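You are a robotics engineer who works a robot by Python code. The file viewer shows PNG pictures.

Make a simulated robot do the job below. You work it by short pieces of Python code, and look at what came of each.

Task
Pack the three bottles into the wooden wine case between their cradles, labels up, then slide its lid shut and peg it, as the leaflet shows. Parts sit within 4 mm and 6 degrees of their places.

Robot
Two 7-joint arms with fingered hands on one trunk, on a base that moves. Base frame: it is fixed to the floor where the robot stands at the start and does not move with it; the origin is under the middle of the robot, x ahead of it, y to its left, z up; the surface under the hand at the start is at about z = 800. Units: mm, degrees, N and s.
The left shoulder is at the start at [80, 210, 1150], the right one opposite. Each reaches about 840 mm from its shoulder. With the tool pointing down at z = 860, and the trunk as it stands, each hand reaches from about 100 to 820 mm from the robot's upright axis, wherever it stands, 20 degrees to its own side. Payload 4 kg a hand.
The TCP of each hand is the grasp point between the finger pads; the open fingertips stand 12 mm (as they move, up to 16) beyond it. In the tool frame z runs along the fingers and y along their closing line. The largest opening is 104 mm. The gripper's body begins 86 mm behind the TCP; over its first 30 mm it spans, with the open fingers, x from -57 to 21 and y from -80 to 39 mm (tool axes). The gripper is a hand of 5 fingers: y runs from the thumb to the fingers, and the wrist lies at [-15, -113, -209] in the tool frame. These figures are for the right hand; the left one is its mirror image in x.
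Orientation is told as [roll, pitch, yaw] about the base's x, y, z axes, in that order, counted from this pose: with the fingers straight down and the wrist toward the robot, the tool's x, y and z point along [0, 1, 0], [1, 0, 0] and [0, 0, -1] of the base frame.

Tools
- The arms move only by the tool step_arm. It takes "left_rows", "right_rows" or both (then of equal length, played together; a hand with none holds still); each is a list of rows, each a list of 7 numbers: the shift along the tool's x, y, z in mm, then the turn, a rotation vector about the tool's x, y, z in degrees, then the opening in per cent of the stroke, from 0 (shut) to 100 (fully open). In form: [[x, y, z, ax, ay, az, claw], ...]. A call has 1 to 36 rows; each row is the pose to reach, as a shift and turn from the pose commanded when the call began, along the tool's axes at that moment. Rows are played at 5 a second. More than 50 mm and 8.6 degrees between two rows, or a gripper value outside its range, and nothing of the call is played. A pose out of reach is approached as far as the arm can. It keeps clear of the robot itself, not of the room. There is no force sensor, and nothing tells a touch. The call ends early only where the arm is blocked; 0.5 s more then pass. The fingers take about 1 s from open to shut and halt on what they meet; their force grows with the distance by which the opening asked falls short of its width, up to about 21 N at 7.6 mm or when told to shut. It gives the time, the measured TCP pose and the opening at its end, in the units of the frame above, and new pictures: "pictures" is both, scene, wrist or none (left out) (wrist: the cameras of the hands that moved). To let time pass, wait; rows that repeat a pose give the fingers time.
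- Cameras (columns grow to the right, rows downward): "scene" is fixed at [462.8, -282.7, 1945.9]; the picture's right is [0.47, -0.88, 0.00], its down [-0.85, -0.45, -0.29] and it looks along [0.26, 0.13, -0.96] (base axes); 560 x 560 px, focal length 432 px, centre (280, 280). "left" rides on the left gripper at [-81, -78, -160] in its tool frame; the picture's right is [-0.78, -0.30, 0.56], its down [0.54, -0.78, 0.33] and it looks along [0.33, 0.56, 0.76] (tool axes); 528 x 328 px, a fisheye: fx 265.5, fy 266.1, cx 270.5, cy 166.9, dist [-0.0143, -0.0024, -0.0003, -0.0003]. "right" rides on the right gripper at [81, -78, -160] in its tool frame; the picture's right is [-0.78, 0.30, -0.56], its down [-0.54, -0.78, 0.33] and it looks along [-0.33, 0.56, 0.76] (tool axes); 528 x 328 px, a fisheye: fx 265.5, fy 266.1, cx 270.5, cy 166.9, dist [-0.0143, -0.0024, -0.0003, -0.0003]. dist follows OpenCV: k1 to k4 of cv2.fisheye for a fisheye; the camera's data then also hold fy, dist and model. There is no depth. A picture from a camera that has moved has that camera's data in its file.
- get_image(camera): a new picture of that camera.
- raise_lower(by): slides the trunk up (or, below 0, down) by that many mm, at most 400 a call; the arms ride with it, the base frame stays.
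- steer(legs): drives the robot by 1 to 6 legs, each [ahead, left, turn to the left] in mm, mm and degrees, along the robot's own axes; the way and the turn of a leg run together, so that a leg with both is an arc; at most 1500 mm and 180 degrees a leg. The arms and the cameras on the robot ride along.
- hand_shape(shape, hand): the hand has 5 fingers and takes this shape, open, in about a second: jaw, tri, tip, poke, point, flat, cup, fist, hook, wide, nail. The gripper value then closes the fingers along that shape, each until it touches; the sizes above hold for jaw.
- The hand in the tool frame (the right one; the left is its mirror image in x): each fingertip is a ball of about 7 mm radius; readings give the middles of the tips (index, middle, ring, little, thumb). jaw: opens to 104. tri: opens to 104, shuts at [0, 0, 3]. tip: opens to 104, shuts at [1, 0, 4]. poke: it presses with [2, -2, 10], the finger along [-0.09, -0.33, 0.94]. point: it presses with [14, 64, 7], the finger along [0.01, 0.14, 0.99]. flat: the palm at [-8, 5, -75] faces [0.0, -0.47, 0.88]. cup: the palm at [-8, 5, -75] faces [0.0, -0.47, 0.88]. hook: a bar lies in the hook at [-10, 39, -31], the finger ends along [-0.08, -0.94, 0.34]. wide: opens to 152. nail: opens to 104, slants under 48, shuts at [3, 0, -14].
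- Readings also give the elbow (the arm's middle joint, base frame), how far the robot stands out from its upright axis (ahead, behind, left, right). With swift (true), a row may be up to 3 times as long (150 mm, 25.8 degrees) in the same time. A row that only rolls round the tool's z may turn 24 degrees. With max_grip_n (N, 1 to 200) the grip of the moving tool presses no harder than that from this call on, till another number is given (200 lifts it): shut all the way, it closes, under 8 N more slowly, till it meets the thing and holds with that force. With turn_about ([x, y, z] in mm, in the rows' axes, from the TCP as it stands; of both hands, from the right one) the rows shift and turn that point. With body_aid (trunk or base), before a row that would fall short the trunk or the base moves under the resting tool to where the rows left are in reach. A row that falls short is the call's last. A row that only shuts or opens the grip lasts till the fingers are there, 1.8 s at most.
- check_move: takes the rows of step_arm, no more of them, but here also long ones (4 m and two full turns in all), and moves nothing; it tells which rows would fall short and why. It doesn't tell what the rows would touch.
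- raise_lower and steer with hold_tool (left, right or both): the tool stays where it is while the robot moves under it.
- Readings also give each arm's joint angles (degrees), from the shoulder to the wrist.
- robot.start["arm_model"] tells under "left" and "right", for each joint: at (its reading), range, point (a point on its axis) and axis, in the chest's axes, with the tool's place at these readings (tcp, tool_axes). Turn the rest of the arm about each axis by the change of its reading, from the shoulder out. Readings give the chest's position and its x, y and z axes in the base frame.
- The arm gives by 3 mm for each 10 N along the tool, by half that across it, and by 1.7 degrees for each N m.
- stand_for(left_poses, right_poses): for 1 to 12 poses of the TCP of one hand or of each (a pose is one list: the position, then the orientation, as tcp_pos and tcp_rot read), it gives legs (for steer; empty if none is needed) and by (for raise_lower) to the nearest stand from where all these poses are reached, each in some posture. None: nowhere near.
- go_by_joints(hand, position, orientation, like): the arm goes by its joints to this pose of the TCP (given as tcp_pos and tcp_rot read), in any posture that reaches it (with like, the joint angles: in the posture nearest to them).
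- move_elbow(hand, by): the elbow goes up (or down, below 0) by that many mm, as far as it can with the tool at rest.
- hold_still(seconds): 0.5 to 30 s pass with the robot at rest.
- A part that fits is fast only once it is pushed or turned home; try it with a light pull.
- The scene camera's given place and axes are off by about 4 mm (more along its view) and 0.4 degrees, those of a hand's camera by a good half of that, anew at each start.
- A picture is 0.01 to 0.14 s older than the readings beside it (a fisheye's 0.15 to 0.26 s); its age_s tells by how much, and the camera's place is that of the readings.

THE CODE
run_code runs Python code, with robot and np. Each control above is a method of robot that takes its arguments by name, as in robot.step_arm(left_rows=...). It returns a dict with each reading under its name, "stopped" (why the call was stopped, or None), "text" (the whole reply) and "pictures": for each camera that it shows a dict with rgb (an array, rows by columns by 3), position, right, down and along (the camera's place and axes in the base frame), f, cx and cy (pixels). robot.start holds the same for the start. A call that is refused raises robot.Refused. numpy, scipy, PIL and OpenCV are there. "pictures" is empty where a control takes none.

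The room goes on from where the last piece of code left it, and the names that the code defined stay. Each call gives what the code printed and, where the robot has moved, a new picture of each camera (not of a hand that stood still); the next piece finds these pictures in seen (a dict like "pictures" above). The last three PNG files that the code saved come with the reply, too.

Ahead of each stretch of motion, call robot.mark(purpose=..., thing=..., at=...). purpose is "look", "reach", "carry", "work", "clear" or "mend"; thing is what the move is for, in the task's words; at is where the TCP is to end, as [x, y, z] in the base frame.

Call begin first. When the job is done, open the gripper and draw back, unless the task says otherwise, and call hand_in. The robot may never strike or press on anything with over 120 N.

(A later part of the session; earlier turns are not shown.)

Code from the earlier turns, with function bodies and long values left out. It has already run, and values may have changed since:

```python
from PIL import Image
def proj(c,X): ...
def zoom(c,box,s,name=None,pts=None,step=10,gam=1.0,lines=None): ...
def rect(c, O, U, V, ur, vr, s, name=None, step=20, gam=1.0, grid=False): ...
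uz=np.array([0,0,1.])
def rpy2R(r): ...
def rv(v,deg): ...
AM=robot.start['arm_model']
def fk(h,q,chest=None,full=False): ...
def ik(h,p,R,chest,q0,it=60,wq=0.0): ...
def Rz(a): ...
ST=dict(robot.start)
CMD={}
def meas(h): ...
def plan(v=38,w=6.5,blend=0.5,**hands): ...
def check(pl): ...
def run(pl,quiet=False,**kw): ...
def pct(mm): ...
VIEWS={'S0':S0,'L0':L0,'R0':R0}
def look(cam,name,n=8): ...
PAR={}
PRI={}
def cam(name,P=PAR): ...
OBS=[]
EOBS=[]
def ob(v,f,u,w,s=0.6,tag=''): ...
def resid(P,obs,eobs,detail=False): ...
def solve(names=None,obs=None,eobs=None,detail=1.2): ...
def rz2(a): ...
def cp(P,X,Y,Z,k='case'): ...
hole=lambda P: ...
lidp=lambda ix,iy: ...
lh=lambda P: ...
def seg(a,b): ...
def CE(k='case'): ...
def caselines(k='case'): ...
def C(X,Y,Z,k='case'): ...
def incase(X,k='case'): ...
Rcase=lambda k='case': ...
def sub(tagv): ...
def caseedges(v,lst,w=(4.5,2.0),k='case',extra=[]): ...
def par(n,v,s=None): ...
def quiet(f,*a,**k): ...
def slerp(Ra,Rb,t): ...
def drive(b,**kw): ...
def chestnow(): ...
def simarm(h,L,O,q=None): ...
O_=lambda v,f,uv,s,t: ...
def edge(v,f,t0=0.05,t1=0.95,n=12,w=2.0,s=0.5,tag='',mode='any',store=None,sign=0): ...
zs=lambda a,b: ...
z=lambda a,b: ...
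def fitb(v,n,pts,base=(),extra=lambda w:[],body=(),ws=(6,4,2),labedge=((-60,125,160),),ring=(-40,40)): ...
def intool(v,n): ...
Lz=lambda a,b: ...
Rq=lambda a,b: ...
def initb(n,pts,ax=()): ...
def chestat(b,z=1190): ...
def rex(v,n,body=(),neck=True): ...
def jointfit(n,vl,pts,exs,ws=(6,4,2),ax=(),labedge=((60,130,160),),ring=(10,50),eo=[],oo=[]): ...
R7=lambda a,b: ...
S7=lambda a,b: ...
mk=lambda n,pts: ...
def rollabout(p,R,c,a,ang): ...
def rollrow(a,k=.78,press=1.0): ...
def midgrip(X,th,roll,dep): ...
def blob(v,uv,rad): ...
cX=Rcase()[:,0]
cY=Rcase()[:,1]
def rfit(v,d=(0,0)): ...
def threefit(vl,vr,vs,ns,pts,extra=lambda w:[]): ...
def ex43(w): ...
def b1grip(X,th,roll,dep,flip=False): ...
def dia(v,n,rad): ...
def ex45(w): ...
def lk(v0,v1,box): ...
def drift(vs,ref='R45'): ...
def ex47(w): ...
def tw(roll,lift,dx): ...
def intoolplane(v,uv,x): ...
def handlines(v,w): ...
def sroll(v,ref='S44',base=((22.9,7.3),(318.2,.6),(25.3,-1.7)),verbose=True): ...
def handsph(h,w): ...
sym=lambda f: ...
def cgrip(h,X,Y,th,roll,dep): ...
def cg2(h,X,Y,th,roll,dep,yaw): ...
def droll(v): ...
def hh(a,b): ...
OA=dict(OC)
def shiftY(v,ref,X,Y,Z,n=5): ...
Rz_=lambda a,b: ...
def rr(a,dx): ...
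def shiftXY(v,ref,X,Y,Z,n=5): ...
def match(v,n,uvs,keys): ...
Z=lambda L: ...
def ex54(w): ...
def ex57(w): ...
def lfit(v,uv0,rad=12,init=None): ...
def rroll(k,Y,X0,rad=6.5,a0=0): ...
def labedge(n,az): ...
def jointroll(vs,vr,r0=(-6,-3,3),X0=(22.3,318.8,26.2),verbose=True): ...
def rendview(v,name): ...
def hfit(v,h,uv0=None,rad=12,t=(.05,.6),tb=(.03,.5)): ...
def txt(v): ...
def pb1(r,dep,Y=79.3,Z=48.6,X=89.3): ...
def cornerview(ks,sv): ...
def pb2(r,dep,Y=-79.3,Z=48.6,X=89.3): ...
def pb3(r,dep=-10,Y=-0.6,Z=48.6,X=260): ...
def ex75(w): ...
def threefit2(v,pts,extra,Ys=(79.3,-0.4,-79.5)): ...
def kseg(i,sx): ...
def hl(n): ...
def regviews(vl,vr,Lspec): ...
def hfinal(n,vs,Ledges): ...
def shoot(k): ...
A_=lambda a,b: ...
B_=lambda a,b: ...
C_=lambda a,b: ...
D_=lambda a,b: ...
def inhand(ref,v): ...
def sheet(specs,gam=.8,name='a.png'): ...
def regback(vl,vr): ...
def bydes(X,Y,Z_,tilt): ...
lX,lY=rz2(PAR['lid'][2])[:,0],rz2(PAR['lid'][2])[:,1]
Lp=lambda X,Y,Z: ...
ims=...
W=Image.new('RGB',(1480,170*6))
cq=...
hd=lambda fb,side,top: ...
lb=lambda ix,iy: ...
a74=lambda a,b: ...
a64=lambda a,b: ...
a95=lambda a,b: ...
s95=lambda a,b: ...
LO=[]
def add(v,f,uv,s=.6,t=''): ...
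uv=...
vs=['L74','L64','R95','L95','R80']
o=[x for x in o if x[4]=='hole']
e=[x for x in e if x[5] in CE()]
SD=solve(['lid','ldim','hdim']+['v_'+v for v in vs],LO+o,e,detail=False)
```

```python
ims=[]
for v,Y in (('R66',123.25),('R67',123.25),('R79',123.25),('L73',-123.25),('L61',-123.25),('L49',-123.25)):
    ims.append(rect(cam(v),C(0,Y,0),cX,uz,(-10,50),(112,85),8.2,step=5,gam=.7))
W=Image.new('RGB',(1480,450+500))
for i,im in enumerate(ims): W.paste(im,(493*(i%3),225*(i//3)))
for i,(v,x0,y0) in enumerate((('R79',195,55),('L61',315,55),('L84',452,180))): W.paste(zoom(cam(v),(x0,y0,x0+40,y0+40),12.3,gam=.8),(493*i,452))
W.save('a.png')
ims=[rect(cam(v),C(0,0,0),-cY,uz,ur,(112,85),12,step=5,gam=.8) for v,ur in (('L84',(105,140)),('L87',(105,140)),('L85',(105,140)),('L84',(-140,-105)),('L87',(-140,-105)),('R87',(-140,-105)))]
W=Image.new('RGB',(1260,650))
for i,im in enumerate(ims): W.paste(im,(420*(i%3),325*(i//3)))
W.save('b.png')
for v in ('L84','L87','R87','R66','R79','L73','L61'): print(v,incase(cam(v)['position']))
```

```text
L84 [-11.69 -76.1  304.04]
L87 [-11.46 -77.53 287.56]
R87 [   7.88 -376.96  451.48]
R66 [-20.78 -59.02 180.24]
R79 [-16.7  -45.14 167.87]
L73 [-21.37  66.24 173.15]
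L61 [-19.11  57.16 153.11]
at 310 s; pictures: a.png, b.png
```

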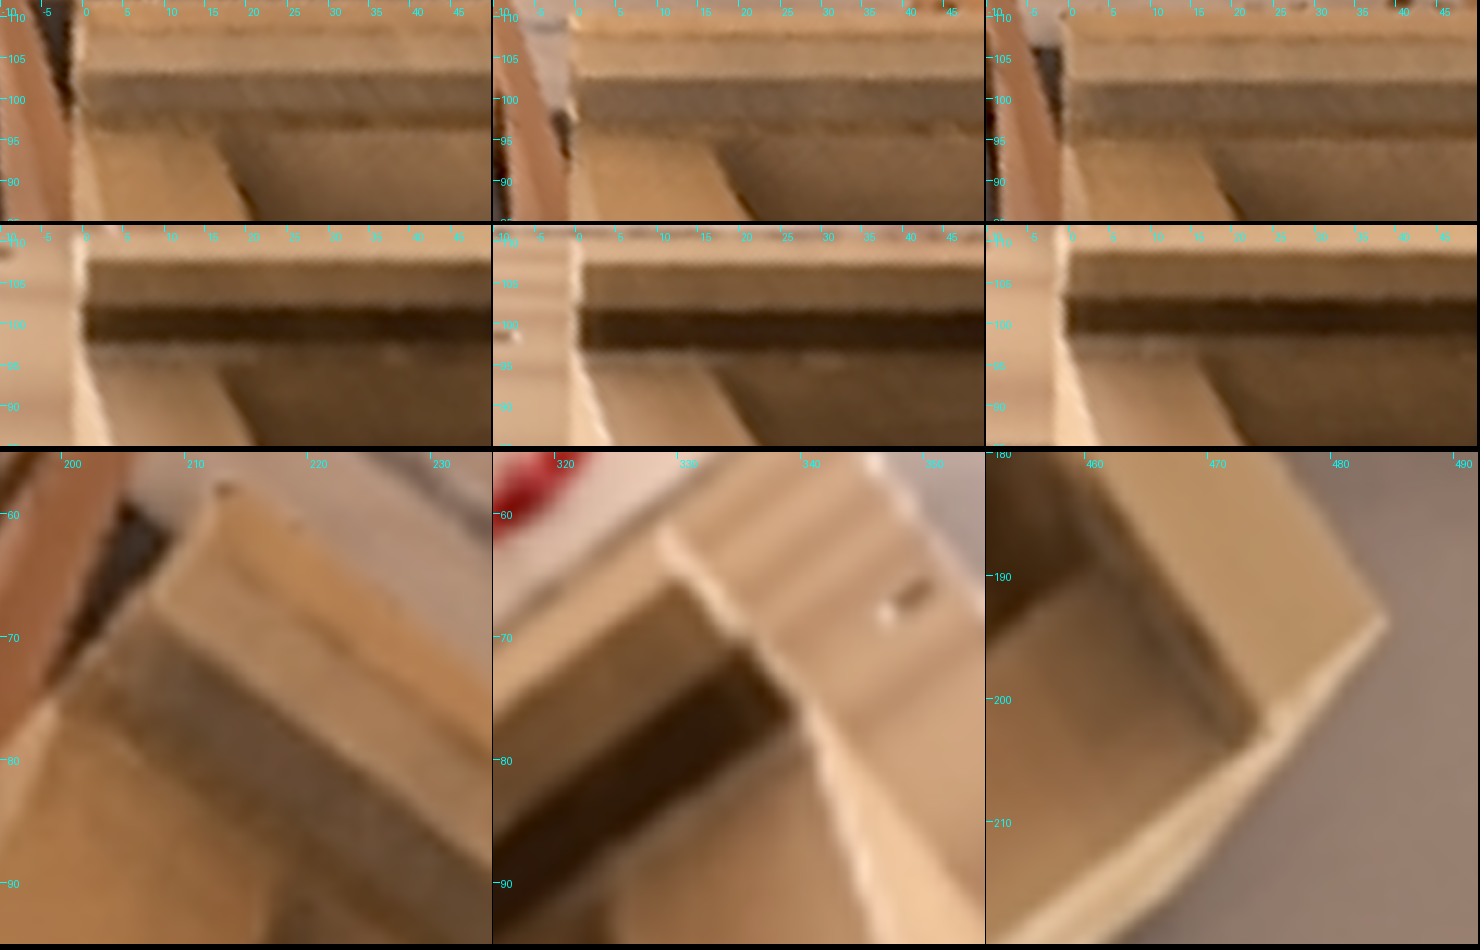

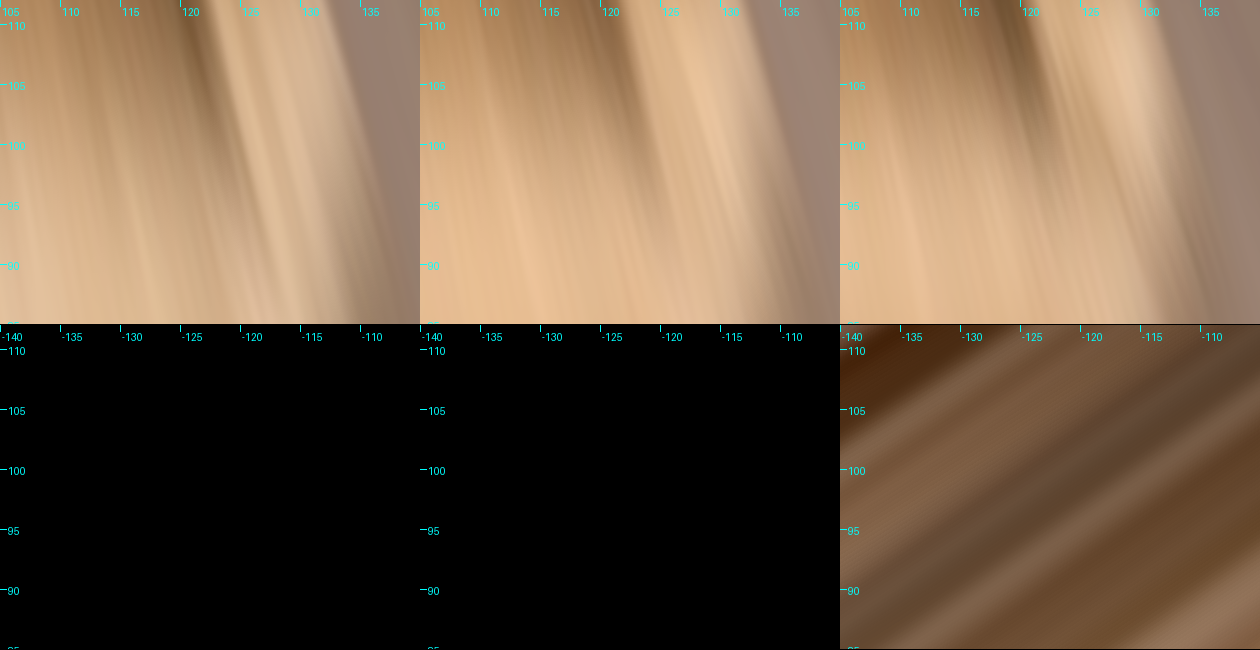

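```python
print({k:ST[k] for k in ST if k not in('text','pictures') and 'left' not in k and 'right' not in k or 'stand' in k or 'out' in k})
for w in (50,52): print(w)
# grip frame in lid coordinates (X from front edge, Z from lid top)
def lidgrip(pitch=-9.5,Y=2.0,yaw=0):
    Rg=rpy2R([0,pitch,yaw]); mid=np.array([25.8,Y,3.0])  # middle between thumb and finger ball centres
    return mid-Rg@[0,0,3.4],Rg
pg,Rg=lidgrip(); print(pg,[ (pg+Rg@t).round(1) for t in ([6,33,4],[-11,33,4],[-27,33,0],[-42,35,-14],[0,-33,2.7])])
def handfor(lidpose,g=None):
    p,R=lidpose; pg_,Rg_=g or (pg,Rg); return p+R@pg_,R@Rg_
LID0=(Lp(0,0,PAR['ldim'][2]),rz2(PAR['lid'][2]))
Ppick=handfor(LID0); Pins=handfor((C(-325,0,104),Rcase()@Rz(-3))); Pend=handfor((C(0,0,100),Rcase())); Ppeg=(np.array([586.8,-308,830]),rpy2R([0,0,-9]))
q0=np.array(ST['right_joint angles'])
print('pick now',ik('right',*Ppick,chestnow(),q0))
for b in ((-40,0,-9),(-80,0,-9),(-80,40,-9),(-80,80,-9),(-40,80,-9),(-40,140,-9),(-120,40,-9),(-60,40,0),(-60,100,-20)):
    ch=chestat(b); ch=(ch[0]+[3,5,0],ch[1]); out=[]; q=np.array([40,40,-40,90,60,-90,-10.])
    for P_ in (Pins,Pend,Ppeg,Ppick):
        q,e,ea=ik('right',*P_,ch,q); Pj=fk('right',q,ch,True)[2]; wr=ch[1].T@(Pj[5]-ch[0]); el=ch[1].T@(Pj[3]-ch[0])
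        out.append('e%.0f/%.0f wr%s el%s'%(e,ea,wr.round(),el.round()) if P_ is Pins else 'e%.0f q%s'%(e,q.round()))
        if P_ is Pins: out.append(str(q.round()))
    print(b,*out,sep=' | ')
print(AM['right']['range'])
```

```text
{'stopped': None, 'time': 310.0, 'robot x, y, heading': [155.2, -15.3, -8.7], 'stands out': [767.0, 270.0, 295.0, 564.0], 'chest position': [161.9, -16.1, 1189.2], 'chest axes': [[0.9888, -0.1492, -0.0032], [0.1492, 0.9888, 0.0017], [0.0029, -0.0021, 1.0]], 'arm_model': {'left': {'at': [-28.44, 75.25, 28.39, 90.65, -37.98, -115.54, -20.55], 'range': [[-107.0, 107.0], [-66.0, 124.0], [-147.0, 147.0], [2.0, 147.0], [-164.0, 164.0], [-115.0, 115.0], [-172.0, 172.0]], 'point': [[76.1, 210.8, 70.2], [76.3, 210.7, 0.2], [152.9, 169.3, -22.4], [323.3, 66.3, -92.3], [345.6, 105.9, -5.4], [429.4, 170.6, 169.0], [471.8, 170.6, 113.3]], 'axis': [[-0.0032, 0.0006, 1.0], [-0.4762, -0.8793, -0.001], [-0.8512, 0.4607, 0.2515], [-0.314, -0.8309, 0.4594], [-0.4109, -0.3173, -0.8547], [0.2792, -0.9362, 0.2133], [-0.6059, 0.0006, 0.7955]], 'slides': [False, False, False, False, False, False, False], 'tcp': [544.0, 155.5, -39.7], 'tool_axes': [[0.0, 1.0, -0.0007], [1.0, 0.0, 0.0052], [0.0052, -0.0007, -1.0]]}, 'right': {'at': [20.92, 73.02, -27.01, 89.76, 30.97, -115.56, 21.49], 'range': [[-107.0, 107.0], [-66.0, 124.0], [-147.0, 147.0], [2.0, 147.0], [-164.0, 164.0], [-115.0, 115.0], [-172.0, 172.0]], 'point': [[76.1, -209.2, 70.5], [76.3, -209.3, 0.5], [156.8, -240.0, -25.5], [336.6, -318.4, -103.3], [357.7, -279.8, -15.6], [440.6, -212.4, 158.2], [483.0, -212.4, 102.5]], 'axis': [[0.0032, -0.0006, -1.0], [-0.3571, -0.9341, -0.0006], [0.8943, -0.3417, -0.2889], [-0.1956, -0.8793, 0.4343], [0.4062, 0.3305, 0.8519], [0.2916, -0.9305, 0.2219], [0.606, 0.0002,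 -0.7954]], 'slides': [False, False, False, False, False, False, False], 'tcp': [555.1, -197.4, -50.5], 'tool_axes': [[-0.0001, 1.0, 0.0001], [1.0, 0.0001, 0.0053], [0.0053, 0.0001, -1.0]]}}, "left joints allow a turn about the tool's z of": [50.0, -40.0], "right joints allow a turn about the tool's z of": [110.0, -40.0]}
50
52
[25.24  2.    6.35] [array([58.4,  8. ,  7.9]), array([58.4, -9. ,  7.9]), array([ 57.8, -25. ,  11.8]), array([ 57.4, -40. ,  25.9]), array([-6.9,  2. , -1.8])]
pick now (array([ 63.  ,  11.19, -21.2 , 100.47,  34.43, -74.99, -40.35]), np.float64(1.2710574864626038e-13), np.float64(2.62307849324427e-14))
(-40, 0, -9) | e0/0 wr[175. -10. -90.] el[  73. -199. -300.] | [ -80.    5.   18.  125.  -44. -102.   45.] | e0 q[-42.  48.  33.  68. -34. -64.  11.] | e0 q[-19.  47.  41.  61. -18. -64. -18.] | e0 q[  3.  45.  45.  61.   4. -63. -49.]
(-80, 0, -9) | e0/0 wr[215.  -4. -90.] el[  75. -170. -298.] | [-80.  11.  26. 120. -42. -97.  39.] | e0 q[-38.  55.  34.  55. -37. -58.  12.] | e0 q[-15.  54.  41.  47. -23. -58. -16.] | e0 q[  4.  51.  45.  50.  -1. -57. -48.]
(-80, 40, -9) | e0/0 wr[221. -43. -90.] el[  85. -210. -300.] | [-36.   5. -14. 126. -34. -97.  38.] | e0 q[-18.  50.  -0.  58. -15. -64.  20.] | e0 q[  3.  52.   6.  44.   0. -59.  -8.] | e0 q[ 22.  51.  11.  41.  19. -53. -40.]
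(-80, 80, -9) | e0/0 wr[227. -83. -90.] el[  65. -224. -300.] | [ 28.   1. -69. 130. -30. -93.  32.] | e0 q[ 10.  58. -51.  60.  15. -63.  38.] | e0 q[ 24.  60. -47.  39.  37. -52.   5.] | e0 q[ 39.  60. -38.  29.  57. -43. -35.]
(-40, 80, -9) | e0/0 wr[188. -89. -90.] el[ -53. -141. -263.] | [ 35. -28. -69. 136. -44. -77.  16.] | e168 q[107. -66. -96.  80. -45. -49. -31.] | e353 q[107. -57. -90.  89. -23. -67. -62.] | e0 q[ 53.  59. -62.  44.  68. -41. -26.]
(-40, 140, -9) | e0/0 wr[ 197. -148.  -90.] el[ -48. -137. -264.] | [ 36. -26. -52. 141. -26. -75.   2.] | e0 q[ 23.  53. -55.  73.  18. -66.  33.] | e0 q[ 35.  58. -51.  45.  42. -54.  -2.] | e0 q[ 44.  63. -37.  22.  66. -45. -49.]
(-120, 40, -9) | e0/0 wr[261. -37. -90.] el[ 105. -188. -298.] | [-40.  10.  -3. 119. -31. -94.  34.] | e0 q[-20.  58.   6.  43. -19. -57.  19.] | e0 q[  1.  63.  12.  24.  -6. -50.  -8.] | e0 q[ 20.  61.  19.  23.  13. -45. -43.]
(-60, 40, 0) | e0/0 wr[192. -77. -90.] el[ -55. -123. -256.] | [ 40. -30. -75. 134. -53. -78.  22.] | e187 q[107. -66. -94.  85. -47. -48. -29.] | e351 q[107. -51. -90.  95. -19. -69. -58.] | e0 q[ 64.  52. -57.  55.  56. -46. -19.]
(-60, 100, -20) | e0/0 wr[227. -63. -90.] el[  85. -226. -300.] | [  5.   4. -51. 128. -24. -92.  30.] | e0 q[ -7.  58. -38.  52.  11. -60.  30.] | e0 q[  6.  64. -33.  25.  32. -49.  -5.] | e0 q[ 20.  70. -20.   6.  55. -39. -51.]
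[[-107.0, 107.0], [-66.0, 124.0], [-147.0, 147.0], [2.0, 147.0], [-164.0, 164.0], [-115.0, 115.0], [-172.0, 172.0]]
at 310 s; pictures: none, as the robot has not moved
```

```python
def fakecam(h,p,R):
    s=-1 if h=='left' else 1; c=dict(VIEWS['L95' if h=='left' else 'R95'])
    c['position']=p+R@[81*s,-78,-160]; c['right']=R@[-.78,.30*s,-.56*s]; c['down']=R@[-.54*s,-.78,.33]; c['along']=R@[-.33*s,.56,.76]; return c
def vis(h,uv):
    u,v=uv; u=u if h=='left' else 535-u
    if v<8 or v>320 or u>510 or u<20: return -1
    return max(u-310,110-v)
bN=(-80,40,-9); chN=chestat(bN); chN=(chN[0]+[3,5,0],chN[1])
T=np.array([C(0,128,98),C(0,-128,98),C(8,0,100),C(-60,128,100),C(60,128,100)])
res=[]; rng_=np.random.default_rng(0); ql=np.array(ST['left_joint angles'])
for i in range(6000):
    p=C(rng_.uniform(-60,160),rng_.uniform(190,330),rng_.uniform(120,260)); e=[rng_.uniform(-40,10),rng_.uniform(-50,5),rng_.uniform(-80,-10)]; R=rpy2R(e)
    c=fakecam('left',p,R); uv=proj(c,T); m=min(vis('left',x) for x in uv)
    if m<15: continue
    cp_=incase(c['position']); d=np.linalg.norm(c['position']-T[0])
    if cp_[0]>-30: continue
    res.append((d+.5*np.linalg.norm(np.array(e)-[0,0,-12]),p,e,cp_,uv))
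res.sort(key=lambda x:x[0])
for d,p,e,cp_,uv in res[:8]:
    q,er,ea=ik('left',p,rpy2R(e),chN,ql); print(round(d),incase(p).round(),np.round(e),'cam',cp_.round(),uv[:3].round().tolist(),q.round(),round(er))
c=fakecam('right',*Pins); print(proj(c,T).round(),incase(c['position']))
```

```text
206 [ 80. 193. 121.] [ -5.  -8. -41.] cam [-41. 188. 274.] [[421.0, 200.0], [486.0, 8.0], [463.0, 71.0]] [ -3.  71.  34.  26.   4. -64. -50.] 0
219 [ 26. 195. 145.] [  9. -30. -34.] cam [-146.  158.  231.] [[388.0, 195.0], [502.0, 8.0], [461.0, 76.0]] [-18.  39.  31.  77.  18. -53. -47.] 0
219 [ 70. 193. 135.] [  0. -30. -51.] cam [-95. 228. 236.] [[413.0, 188.0], [462.0, 33.0], [443.0, 84.0]] [ -2.  57.  31.  43.  35. -66. -72.] 0
219 [ 69. 208. 124.] [ -0. -22. -50.] cam [-83. 233. 243.] [[413.0, 160.0], [455.0, 8.0], [437.0, 58.0]] [ -1.  61.  33.  39.  25. -68. -68.] 0
227 [ 19. 218. 122.] [  0. -32. -34.] cam [-153.  205.  215.] [[386.0, 160.0], [491.0, 19.0], [451.0, 68.0]] [-12.  38.  34.  73.  32. -58. -56.] 0
227 [ 73. 211. 144.] [  8. -50. -57.] cam [-113.  262.  179.] [[434.0, 173.0], [482.0, 54.0], [463.0, 94.0]] [  4.  51.  27.  40.  67. -63. -96.] 0
228 [ 48. 196. 126.] [-18.  -2. -25.] cam [-40. 193. 301.] [[385.0, 218.0], [508.0, 76.0], [463.0, 123.0]] [ -6.  67.  40.  38.  -1. -73. -30.] 0
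229 [ 63. 223. 126.] [-11.  -6. -34.] cam [-45. 217. 290.] [[421.0, 181.0], [499.0, 28.0], [470.0, 79.0]] [ -1.  70.  37.  31.   2. -71. -43.] 0
[[230.   8.]
 [349. 102.]
 [296.  52.]
 [218.  17.]
 [241.  -1.]] [-398.65   86.97  255.29]
at 310 s; pictures: none, as the robot has not moved
```

```python
def lidgrip(pitch=-10.5,Y=2.0,yaw=0,zf=8.4):
    Rg=rpy2R([0,pitch,yaw]); f=Rg@[0,33,4]; return np.array([25.8-(Rg@[0,0,3.4])[0],Y,zf-f[2]]),Rg
pg,Rg=lidgrip(); print(pg,[ (pg+Rg@t).round(1) for t in ([6,33,4],[-11,33,4],[-27,33,0],[0,-33,2.7])])
Ppick=handfor(LID0)
robot.mark(purpose='reach',thing='lid',at=list(map(float,Ppick[0])))
r=drive((-76,44,-9))
pW=C(45,215,150); RW=rpy2R([-8,-20,-38]); print(proj(fakecam('left',pW,RW),T).round(),incase(fakecam('left',pW,RW)['position']))
pl_,Rl0,gl=CMD['left']; pr,Rr0,_=CMD['right']; pH=Ppick[0]-Ppick[1][:,2]*32-np.array([0,1,.7])
PL=plan(left=[(pl_+[5,50,25],slerp(Rl0,RW,.3),gl),(pW+[0,-30,20],slerp(Rl0,RW,.9),gl),(pW,RW,gl)],right=[(pH+[-35,10,70],slerp(Rr0,Ppick[1],.85),pct(68)),(pH,Ppick[1],pct(68),25)],blend=.6)
OA.pop('k1',None); simarm('left',PL['left'],OA); simarm('right',PL['right'],OA); r=check(PL)
```

```text
[25.18  2.    6.32] [array([58.4,  8. ,  8.4]), array([58.4, -9. ,  8.4]), array([ 57.6, -25. ,  12.3]), array([-6.8,  2. , -2.3])]
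t 312.4 stopped None base [-74.7, 40.5, -8.8] chest [-69.2, 42.0, 1189.3]
left [628.6 -57.5 939.7] [1.0, 1.2, -15.6] w 21.3 | meas-cmd [-0.31 -0.3   0.08] [ 0.23  0.08 -0.33] 
   q [-27.7, 67.7, 25.9, 40.7, -27.9, -68.9, 3.7] elbow [250.3, 70.8, 1059.6]
right [ 372.8 -413.7 1079.9] [18.2, 0.0, 24.9] w 76.5 | meas-cmd [-0.5  0.8  0.9] [0.36 0.17 0.2 ] 
   q [60.0, 76.4, -43.0, 63.7, 90.3, -102.3, -26.1] elbow [66.2, -446.8, 1106.9]
[[405. 192.]
 [481.  48.]
 [451.  98.]
 [467. 217.]
 [353. 169.]] [-98.04 227.11 282.8 ]
0 [-27.  68.  26.  40. -28. -68.   3.] e0 elb [ 253.   72. 1060.] (204, 'wallL') (32.2, 'upF', 0)
3 [-24.  63.  31.  55. -15. -71. -16.] e0 elb [ 250.   89. 1036.] (212, 'wallL') (42.2, 'wallL', 20)
6 [-16.  60.  37.  58.   4. -73. -39.] e0 elb [ 263.  122. 1027.] (225, 'wallL') (57.3, 'wallL', 0)
9 [ -9.  59.  41.  55.  15. -75. -53.] e0 elb [ 272.  151. 1021.] (238, 'wallL') (73.4, 'wallL', 0)
10 [ -8.  59.  41.  55.  15. -75. -54.] e0 elb [ 272.  153. 1020.] (239, 'wallL') (74.2, 'wallL', 0)
0 [ 63.  80. -51.  63.  97. -97. -27.] e0 elb [  52. -459. 1123.] (442, 'table') (260.2, 'wallR', 0)
3 [ 61.  72. -56.  64.  82. -78. -23.] e0 elb [  53. -447. 1085.] (377, 'table') (190.6, 'table', 5)
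6 [ 56.  65. -61.  59.  66. -55. -15.] e0 elb [  70. -426. 1051.] (282, 'table') (105.2, 'table', 20)
9 [ 50.  61. -61.  50.  61. -44. -15.] e0 elb [  90. -406. 1034.] (216, 'table') (42.4, 'table', 20)
10 [ 50.  61. -61.  49.  61. -43. -15.] e0 elb [  91. -405. 1033.] (213, 'table') (39.8, 'table', 20)
11 rows: every row is in reach
left fingertips at the last pose, as now bent (base frame): [[669.0, 83.0, 956.0], [680.0, 96.0, 954.0], [690.0, 109.0, 956.0], [699.0, 122.0, 966.0], [645.0, 110.0, 942.0]]
right fingertips at the last pose, as now bent (base frame): [[577.0, -478.0, 864.0], [575.0, -495.0, 864.0], [573.0, -512.0, 868.0], [569.0, -527.0, 881.0], [488.0, -473.0, 848.0]]
at 312 s; pictures: scene, right, left
```

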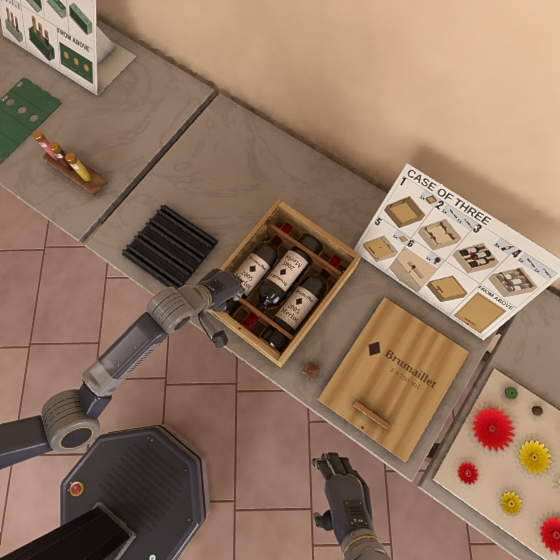

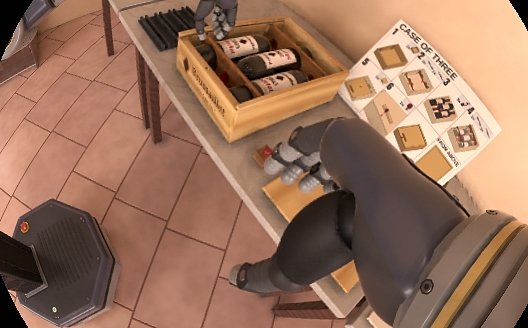

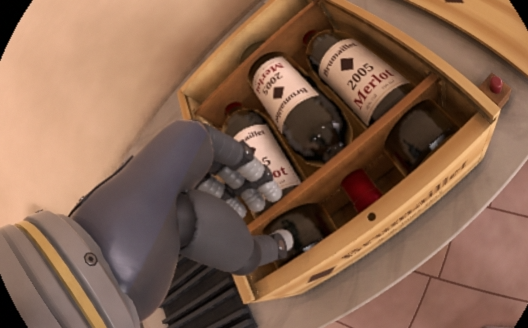

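```python
look('left','L96',4); look('right','R96',4); look('scene','S96',8); droll('S96')
run(PL)
shoot(97)
for k in ('L97','R97'): par('v_'+k,np.zeros(6))
def lidlines(pose=None):
    p,R=pose or (Lp(0,0,PAR['ldim'][2]),rz2(PAR['lid'][2])); L_,W_=PAR['ldim'][:2]; x0,x1,hy,hz,t=PAR['hdim']; f=lambda *a:p+R@np.array(a,float)
    cs=[(0,W_),(L_,W_),(L_,-W_),(0,-W_)]; hs=[(x0,hy),(x1,hy),(x1,-hy),(x0,-hy)]
    return [(f(*cs[i],0),f(*cs[i-1],0)) for i in range(4)]+[(f(*hs[i],hz),f(*hs[i-1],hz)) for i in range(4)]+[(f(0,W_,-t),f(0,-W_,-t)),(f(x0,hy,0),f(x0,-hy,0))]
zoom(cam('R97'),(0,0,528,328),2.6,'a.png',step=20,gam=.8,lines=lidlines()+caselines(),pts=[lh(PAR)])
zoom(cam('L97'),(200,0,528,328),3.4,'b.png',step=20,gam=.8,lines=lidlines()+caselines(),pts=[hole(PAR)]);
```

```text
S96 | X 23.1 roll -10.5 (36/158) | X 319.0 roll   8.6 (34/160) | X 26.2 roll   9.2 (35/155)
t 315.6 stopped None base [-74.6, 40.4, -8.8] chest [-68.4, 42.9, 1190.2]
left [658.6  99.2 952. ] [-7.9, -19.8, -38.5] w 21.3 | meas-cmd [ 0.92 -1.28 -0.23] [ 0.2   0.1  -0.47] 
   q [-8.0, 57.9, 39.2, 56.0, 16.6, -75.3, -53.1] elbow [272.5, 156.1, 1017.5]
right [ 532.1 -480.   859.4] [0.3, -10.3, -7.1] w 70.0 | meas-cmd [-0.71  4.12 -0.08] [0.32 0.16 0.19] 
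   q [48.9, 57.1, -53.5, 51.2, 54.8, -46.6, -16.5] elbow [93.9, -390.8, 1017.2]
at 316 s; pictures: scene, right, left, a.png, b.png
```

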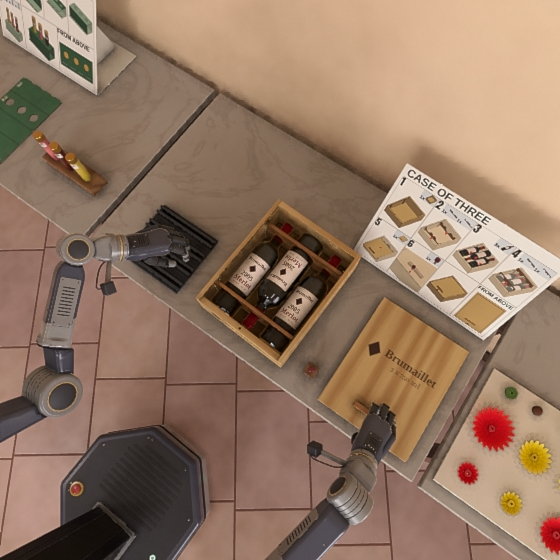

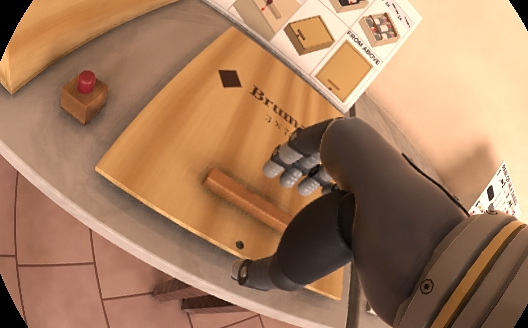

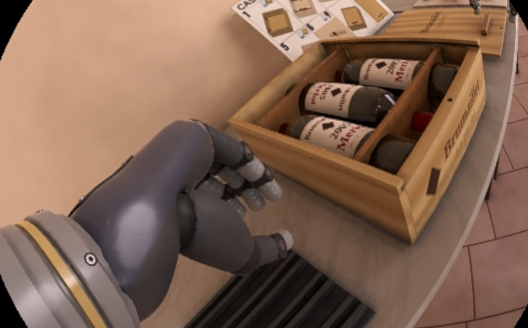

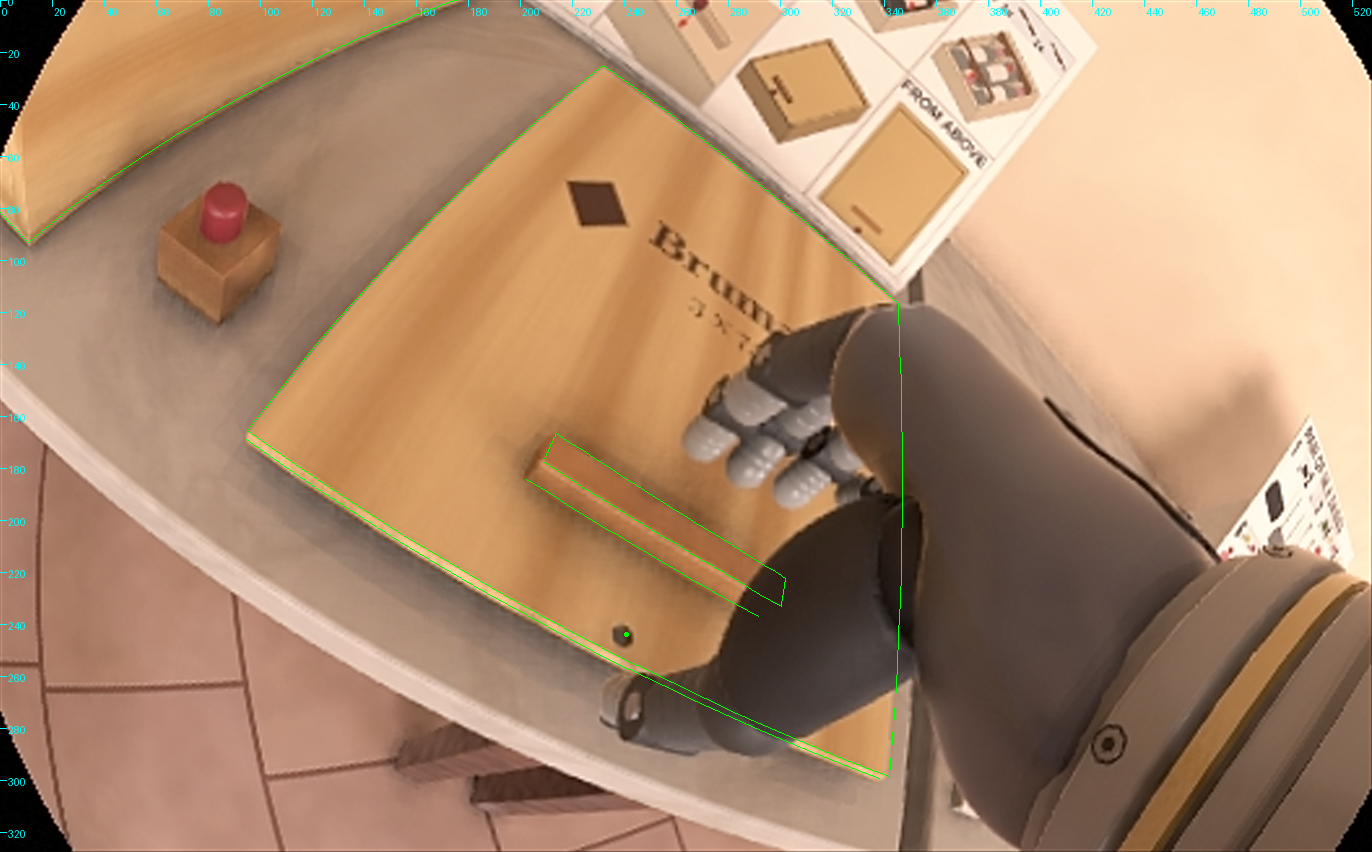

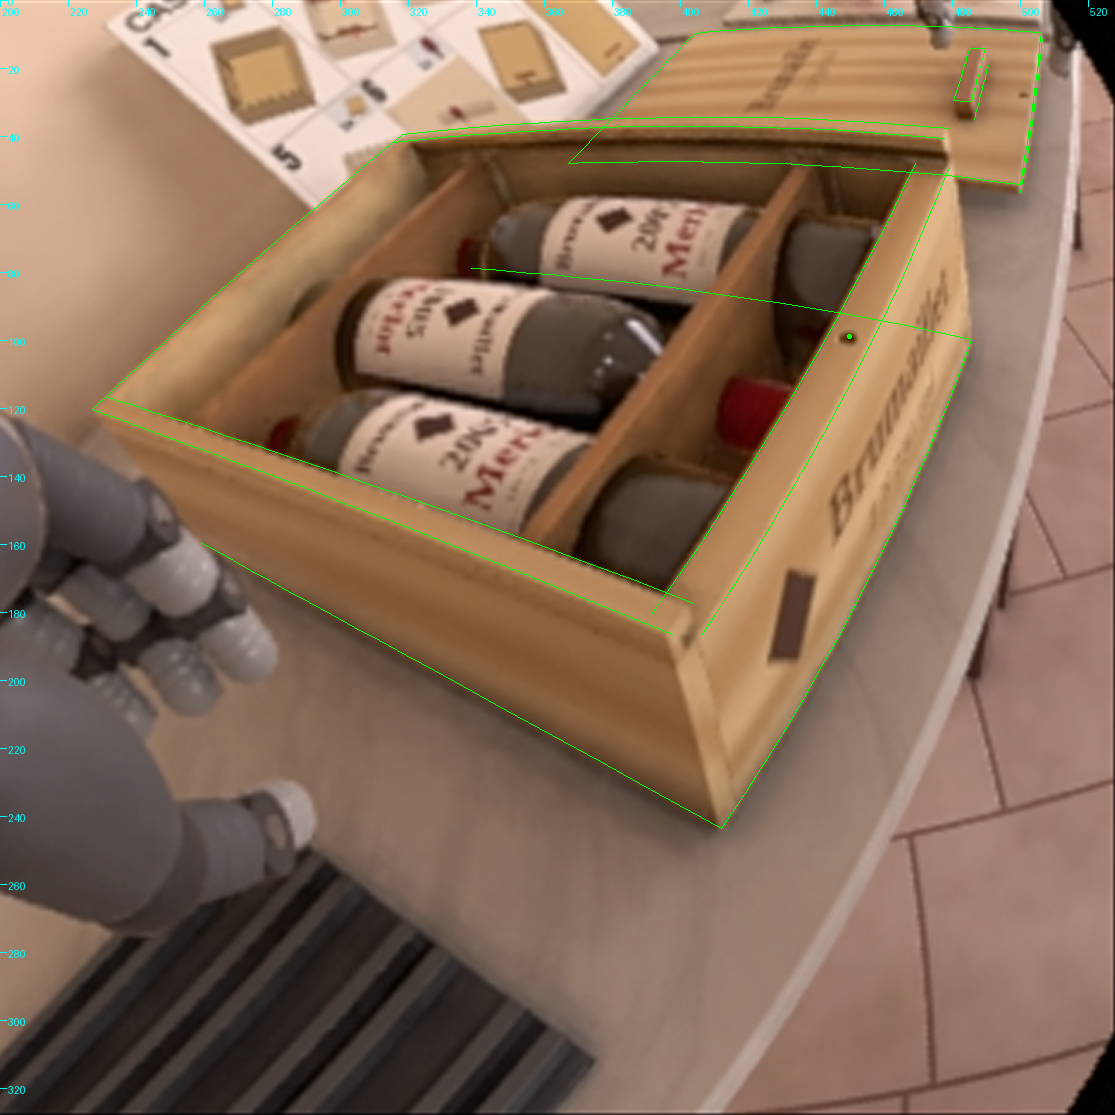

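```python
v='R97'; par('v_'+v,np.zeros(6))
uv=blob(v,(239.3,244.5),7); add(v,lh,uv,.3,'lh')
for w in (2.5,1.5):
    e2=[]
    edge(v,seg(lidp(0,1),lidp(1,1)),.05,.95,mode='sat',tag='lidL',w=w,store=e2)
    edge(v,seg(lidp(1,1),lidp(1,-1)),.05,.9,mode='sat',tag='lidB',w=w,store=e2)
    edge(v,seg(lb(0,1),lb(0,-1)),.03,.45,mode='sat',tag='lidFb',w=w,store=e2)
    edge(v,seg(lb(0,1),lb(0,-1)),.8,.97,mode='sat',tag='lidFb2',w=w,store=e2)
    edge(v,seg(lidp(0,1),lidp(0,-1)),.03,.45,mode='lum',tag='lidF',w=min(w,1.3),store=e2,s=.8)
    edge(v,seg(lidp(0,-1),lidp(1,-1)),.01,.12,mode='sat',tag='lidR',w=w,store=e2)
    edge(v,CE()['botR'],.05,.7,mode='sat',tag='botR',w=w,store=e2)
    SD=quiet(solve,['lid','ldim','hdim','v_R97']+['v_'+x for x in vs],LO+o,e+e2,detail=False)
resid(PAR,[x for x in LO if x[0]==v],e2,.5)
for k in ('lid','ldim','hdim','v_R97'): print(k,PAR[k],SD[k])
LID0=(Lp(0,0,PAR['ldim'][2]),rz2(PAR['lid'][2])); Ppick=handfor(LID0)
o97=meas('right')[0]+PAR['v_R97'][:3]-CMD['right'][0]; print(o97)
cq=sheet([('R97',55,60,70),('R97',190,155,50),('R97',225,230,40),('L97',385,165,40),('L97',455,25,40),('L96',465,70,50)])
```

```text
Traceback (most recent call last):
  File "code32", line 4, in quiet
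    with contextlib.redirect_stdout(io.StringIO()): return f(*a,**k)
                                                           ~^^^^^^^^
  File "code13", line 43, in solve
    r=least_squares(fun,np.concatenate([PAR[n] for n in names]),method='lm',max_nfev=12*(sum(sz)+1))
  File "code13", line 41, in fun
    P=unp(x); r=resid(P,obs,eobs); r=np.sign(r)*np.sqrt(2*4*(np.sqrt(1+r*r/4)-1))
                ~~~~~^^^^^^^^^^^^
  File "code13", line 26, in resid
    for v,f,uvs,rays,s,tag in eobs:
        ^^^^^^^^^^^^^^^^^^
TypeError: cannot unpack non-iterable float object
at 316 s; pictures: none, as the robot has not moved
```

```python
vs=['L74','L64','R95','L95','R80']; o_,e_=sub(vs); o_=[x for x in o_ if x[4]=='hole']; e_=[x for x in e_ if x[5] in CE()]
for w in (2.5,1.5):
    e2=[]
    edge(v,seg(lidp(0,1),lidp(1,1)),.05,.95,mode='sat',tag='lidL',w=w,store=e2)
    edge(v,seg(lidp(1,1),lidp(1,-1)),.05,.9,mode='sat',tag='lidB',w=w,store=e2)
    edge(v,seg(lb(0,1),lb(0,-1)),.03,.45,mode='sat',tag='lidFb',w=w,store=e2)
    edge(v,seg(lb(0,1),lb(0,-1)),.8,.97,mode='sat',tag='lidFb2',w=w,store=e2)
    edge(v,seg(lidp(0,1),lidp(0,-1)),.03,.45,mode='lum',tag='lidF',w=min(w,1.3),store=e2,s=.8)
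    edge(v,seg(lidp(0,-1),lidp(1,-1)),.01,.12,mode='sat',tag='lidR',w=w,store=e2)
    edge(v,CE()['botR'],.05,.7,mode='sat',tag='botR',w=w,store=e2)
    SD=quiet(solve,['lid','ldim','hdim','v_R97']+['v_'+x for x in vs],LO+o_,e_+e2,detail=False)
resid(PAR,[x for x in LO if x[0]==v],e2,.5)
for k in ('lid','ldim','hdim','v_R97'): print(k,PAR[k],SD[k])
LID0=(Lp(0,0,PAR['ldim'][2]),rz2(PAR['lid'][2])); Ppick=handfor(LID0)
o97=meas('right')[0]+PAR['v_R97'][:3]-CMD['right'][0]; print(o97)
cq=sheet([('R97',55,60,70),('R97',190,155,50),('R97',225,230,40),('L97',385,165,40),('L97',455,25,40),('L96',465,70,50)])
```

```text
R97 lidL edge mean -0.11 sd 0.07 n 12
R97 lidB edge mean -0.10 sd 0.04 n 12
R97 lidFb edge mean 0.07 sd 0.12 n 12
R97 lidFb2 edge mean 0.09 sd 0.15 n 11
R97 lidF edge mean -0.50 sd 0.15 n 12
R97 lidR edge mean -0.14 sd 0.15 n 12
R97 botR edge mean 0.18 sd 0.08 n 12
lid [ 513.52 -482.45   -7.25] [0.36 0.33 0.08]
ldim [325.52 128.37  20.49   7.53] [0.68 0.32 0.55 0.34]
hdim [39.1  51.29 48.91 12.33  5.87] [0.47 0.47 0.33 0.54 0.56]
v_R97 [-0.   -0.25  1.55  0.02  0.09  0.1 ] [0.42 0.38 0.46 0.1  0.1  0.1 ]
[-0.72  3.87  1.47]
at 316 s; pictures: a.png
```

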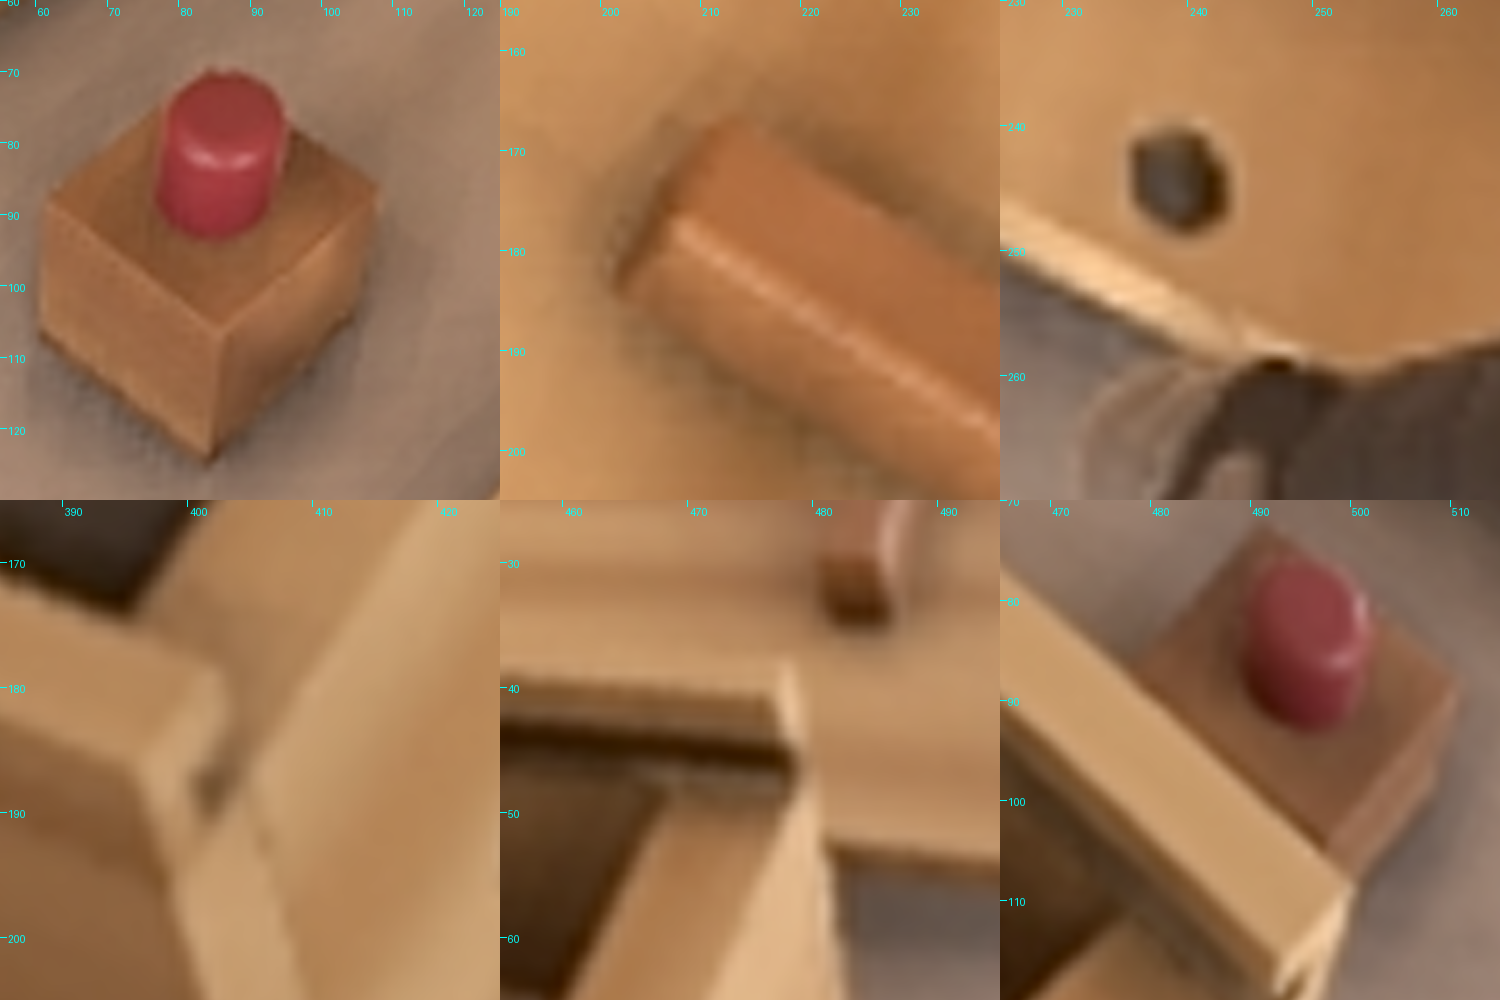

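```python
p=Ppick[0]-np.array([-.3,3,1.2]); R=rv([1,0,0],-.25)@Ppick[1]
run(plan(right=[(p-R[:,2]*14,R,pct(68),14),(p,R,pct(68),9)],blend=.35))
look('right','R98',2); par('v_R98',np.zeros(6))
pm,Rm=meas('right'); print([(LID0[1].T@(pm+Rm@np.array(t)-LID0[0])).round(1) for t in ST['right_fingertips']])
zoom(cam('R98'),(150,100,370,320),5,'a.png',step=20,gam=.8,lines=lidlines(),pts=[lh(PAR)]);
```

```text
t 317.1 stopped None base [-74.6, 40.4, -8.8] chest [-68.4, 42.9, 1190.2]
right [ 538.8 -481.1  827.2] [0.3, -10.3, -7.1] w 70.0 | meas-cmd [-0.25  5.54 -0.64] [0.57 0.16 0.2 ] 
   q [46.2, 55.9, -52.5, 45.1, 56.5, -42.2, -20.9] elbow [98.4, -383.8, 1009.4]
[array([65.5, 10.6,  7.3]), array([66.2, -5.8,  8.5]), array([ 66. , -23.3,  13.1]), array([ 65.3, -38.4,  24.9]), array([-16.3,   4.5,  -6.1])]
at 317 s; pictures: scene, right, a.png
```

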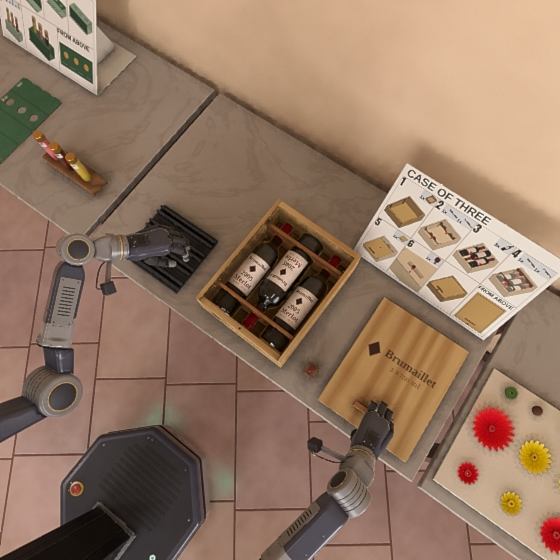

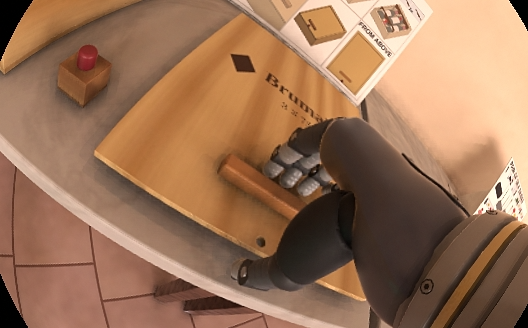

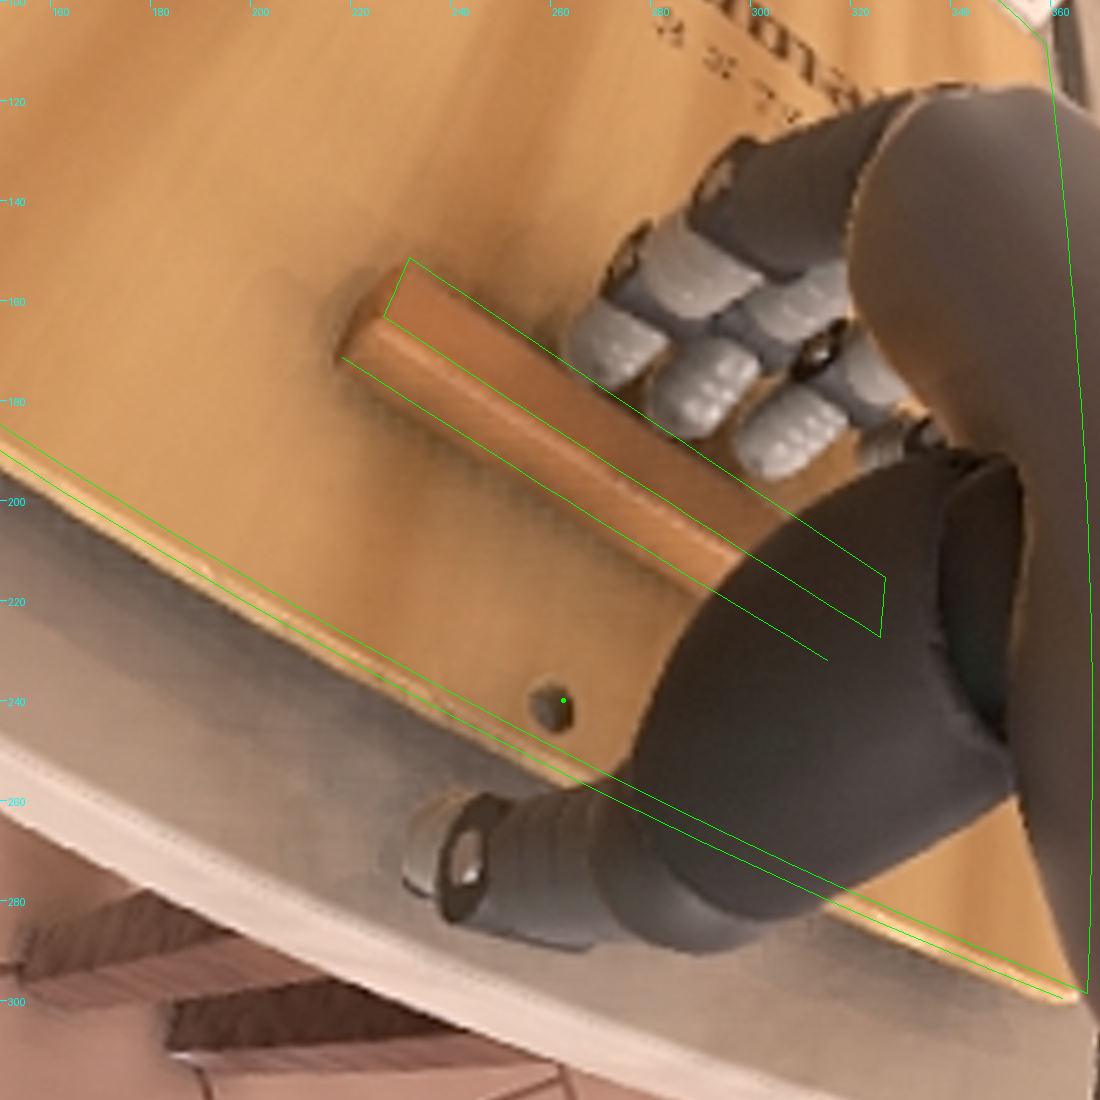

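```python
def lidreg(v,uvh):
    par('v_'+v,np.zeros(6)); oo=[O_(v,lh,blob(v,uvh,8),.3,'lh')]; quiet(solve,['v_'+v],oo,[])
    for w in (2.5,1.5):
        e2=[]
        edge(v,seg(lidp(0,1),lidp(1,1)),.05,.95,mode='sat',tag='lidL',w=w,store=e2)
        edge(v,seg(lidp(1,1),lidp(1,-1)),.05,.9,mode='sat',tag='lidB',w=w,store=e2)
        edge(v,seg(lb(0,1),lb(0,-1)),.03,.45,mode='sat',tag='lidFb',w=w,store=e2)
        edge(v,seg(lb(0,1),lb(0,-1)),.8,.97,mode='sat',tag='lidFb2',w=w,store=e2)
        quiet(solve,['v_'+v],oo,e2,detail=False)
    print(PAR['v_'+v])
lidreg('R98',(260.3,241.2))
pt=pm+PAR['v_R98'][:3]; tips=np.array([(LID0[1].T@(pt+Rm@np.array(t)-LID0[0])) for t in ST['right_fingertips']]); print(tips.round(1))
dz=float(np.clip(9.6-tips[:2,2].mean(),-1.5,1.5)); dy=float(np.clip(2-tips[4,1],-3,3)); dx=float(np.clip(25.6-(tips[:2,0].mean()+tips[4,0])/2,-2,2)); print(dx,dy,dz)
p,R,_=CMD['right']; p=p+LID0[1]@[dx,dy,dz]
run({'right':[(p,R,pct(60)),(p,R,0),(p,R,0)]},max_grip_n=21)
look('right','R99',1)
robot.mark(purpose='carry',thing='lid',at=list(map(float,handfor((C(-318,0,101),Rcase()))[0])))
run({'right':[(p+[0,0,z],R,0) for z in (1,4,8,11,12)]})
look('right','R100',1); look('left','L100',2); look('scene','S100',2)
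print(ST['right_fingertips'])
W=Image.new('RGB',(1320,820))
W.paste(zoom(cam('R99'),(60,0,400,328),1.94,step=20),(0,0)); W.paste(zoom(cam('R100'),(60,0,400,328),1.94,step=20),(660,0))
W.paste(zoom(cam('L97'),(365,0,528,45),4,step=20),(0,640)); W.paste(zoom(cam('L100'),(365,0,528,45),4,step=20),(660,640)); W.save('a.png')
```

```text
[ 1.18 -0.24  1.29 -0.01 -0.02 -0.02]
[[ 66.7  10.5   8.6]
 [ 67.4  -5.9   9.8]
 [ 67.2 -23.4  14.4]
 [ 66.5 -38.5  26.2]
 [-15.1   4.4  -4.8]]
-0.40063890720922046 -2.4421764296148636 0.4169570140739207
t 318.8 stopped None base [-74.6, 40.4, -8.8] chest [-68.5, 43.1, 1190.2]
right [ 537.6 -482.8  829.1] [0.3, -10.2, -6.9] w 44.1 | meas-cmd [-0.74  6.21  0.84] [0.58 0.26 0.4 ] 
   q [46.2, 56.1, -52.3, 44.7, 57.0, -42.4, -21.6] elbow [99.7, -384.6, 1012.9]
t 320.0 stopped None base [-74.6, 40.4, -8.8] chest [-68.0, 42.6, 1190.2]
right [ 537.2 -485.   838.9] [0.2, -9.8, -7.0] w 44.0 | meas-cmd [-1.14  4.01 -1.36] [0.53 0.67 0.28] 
   q [46.6, 57.0, -52.3, 46.0, 56.2, -44.2, -20.0] elbow [101.0, -387.9, 1016.8]
[[5.3, 32.1, 3.9], [-12.1, 32.4, 3.1], [-27.5, 32.3, 0.3], [-42.7, 27.0, -11.2], [0.9, -30.6, 3.2]]
at 320 s; pictures: scene, right, a.png
```

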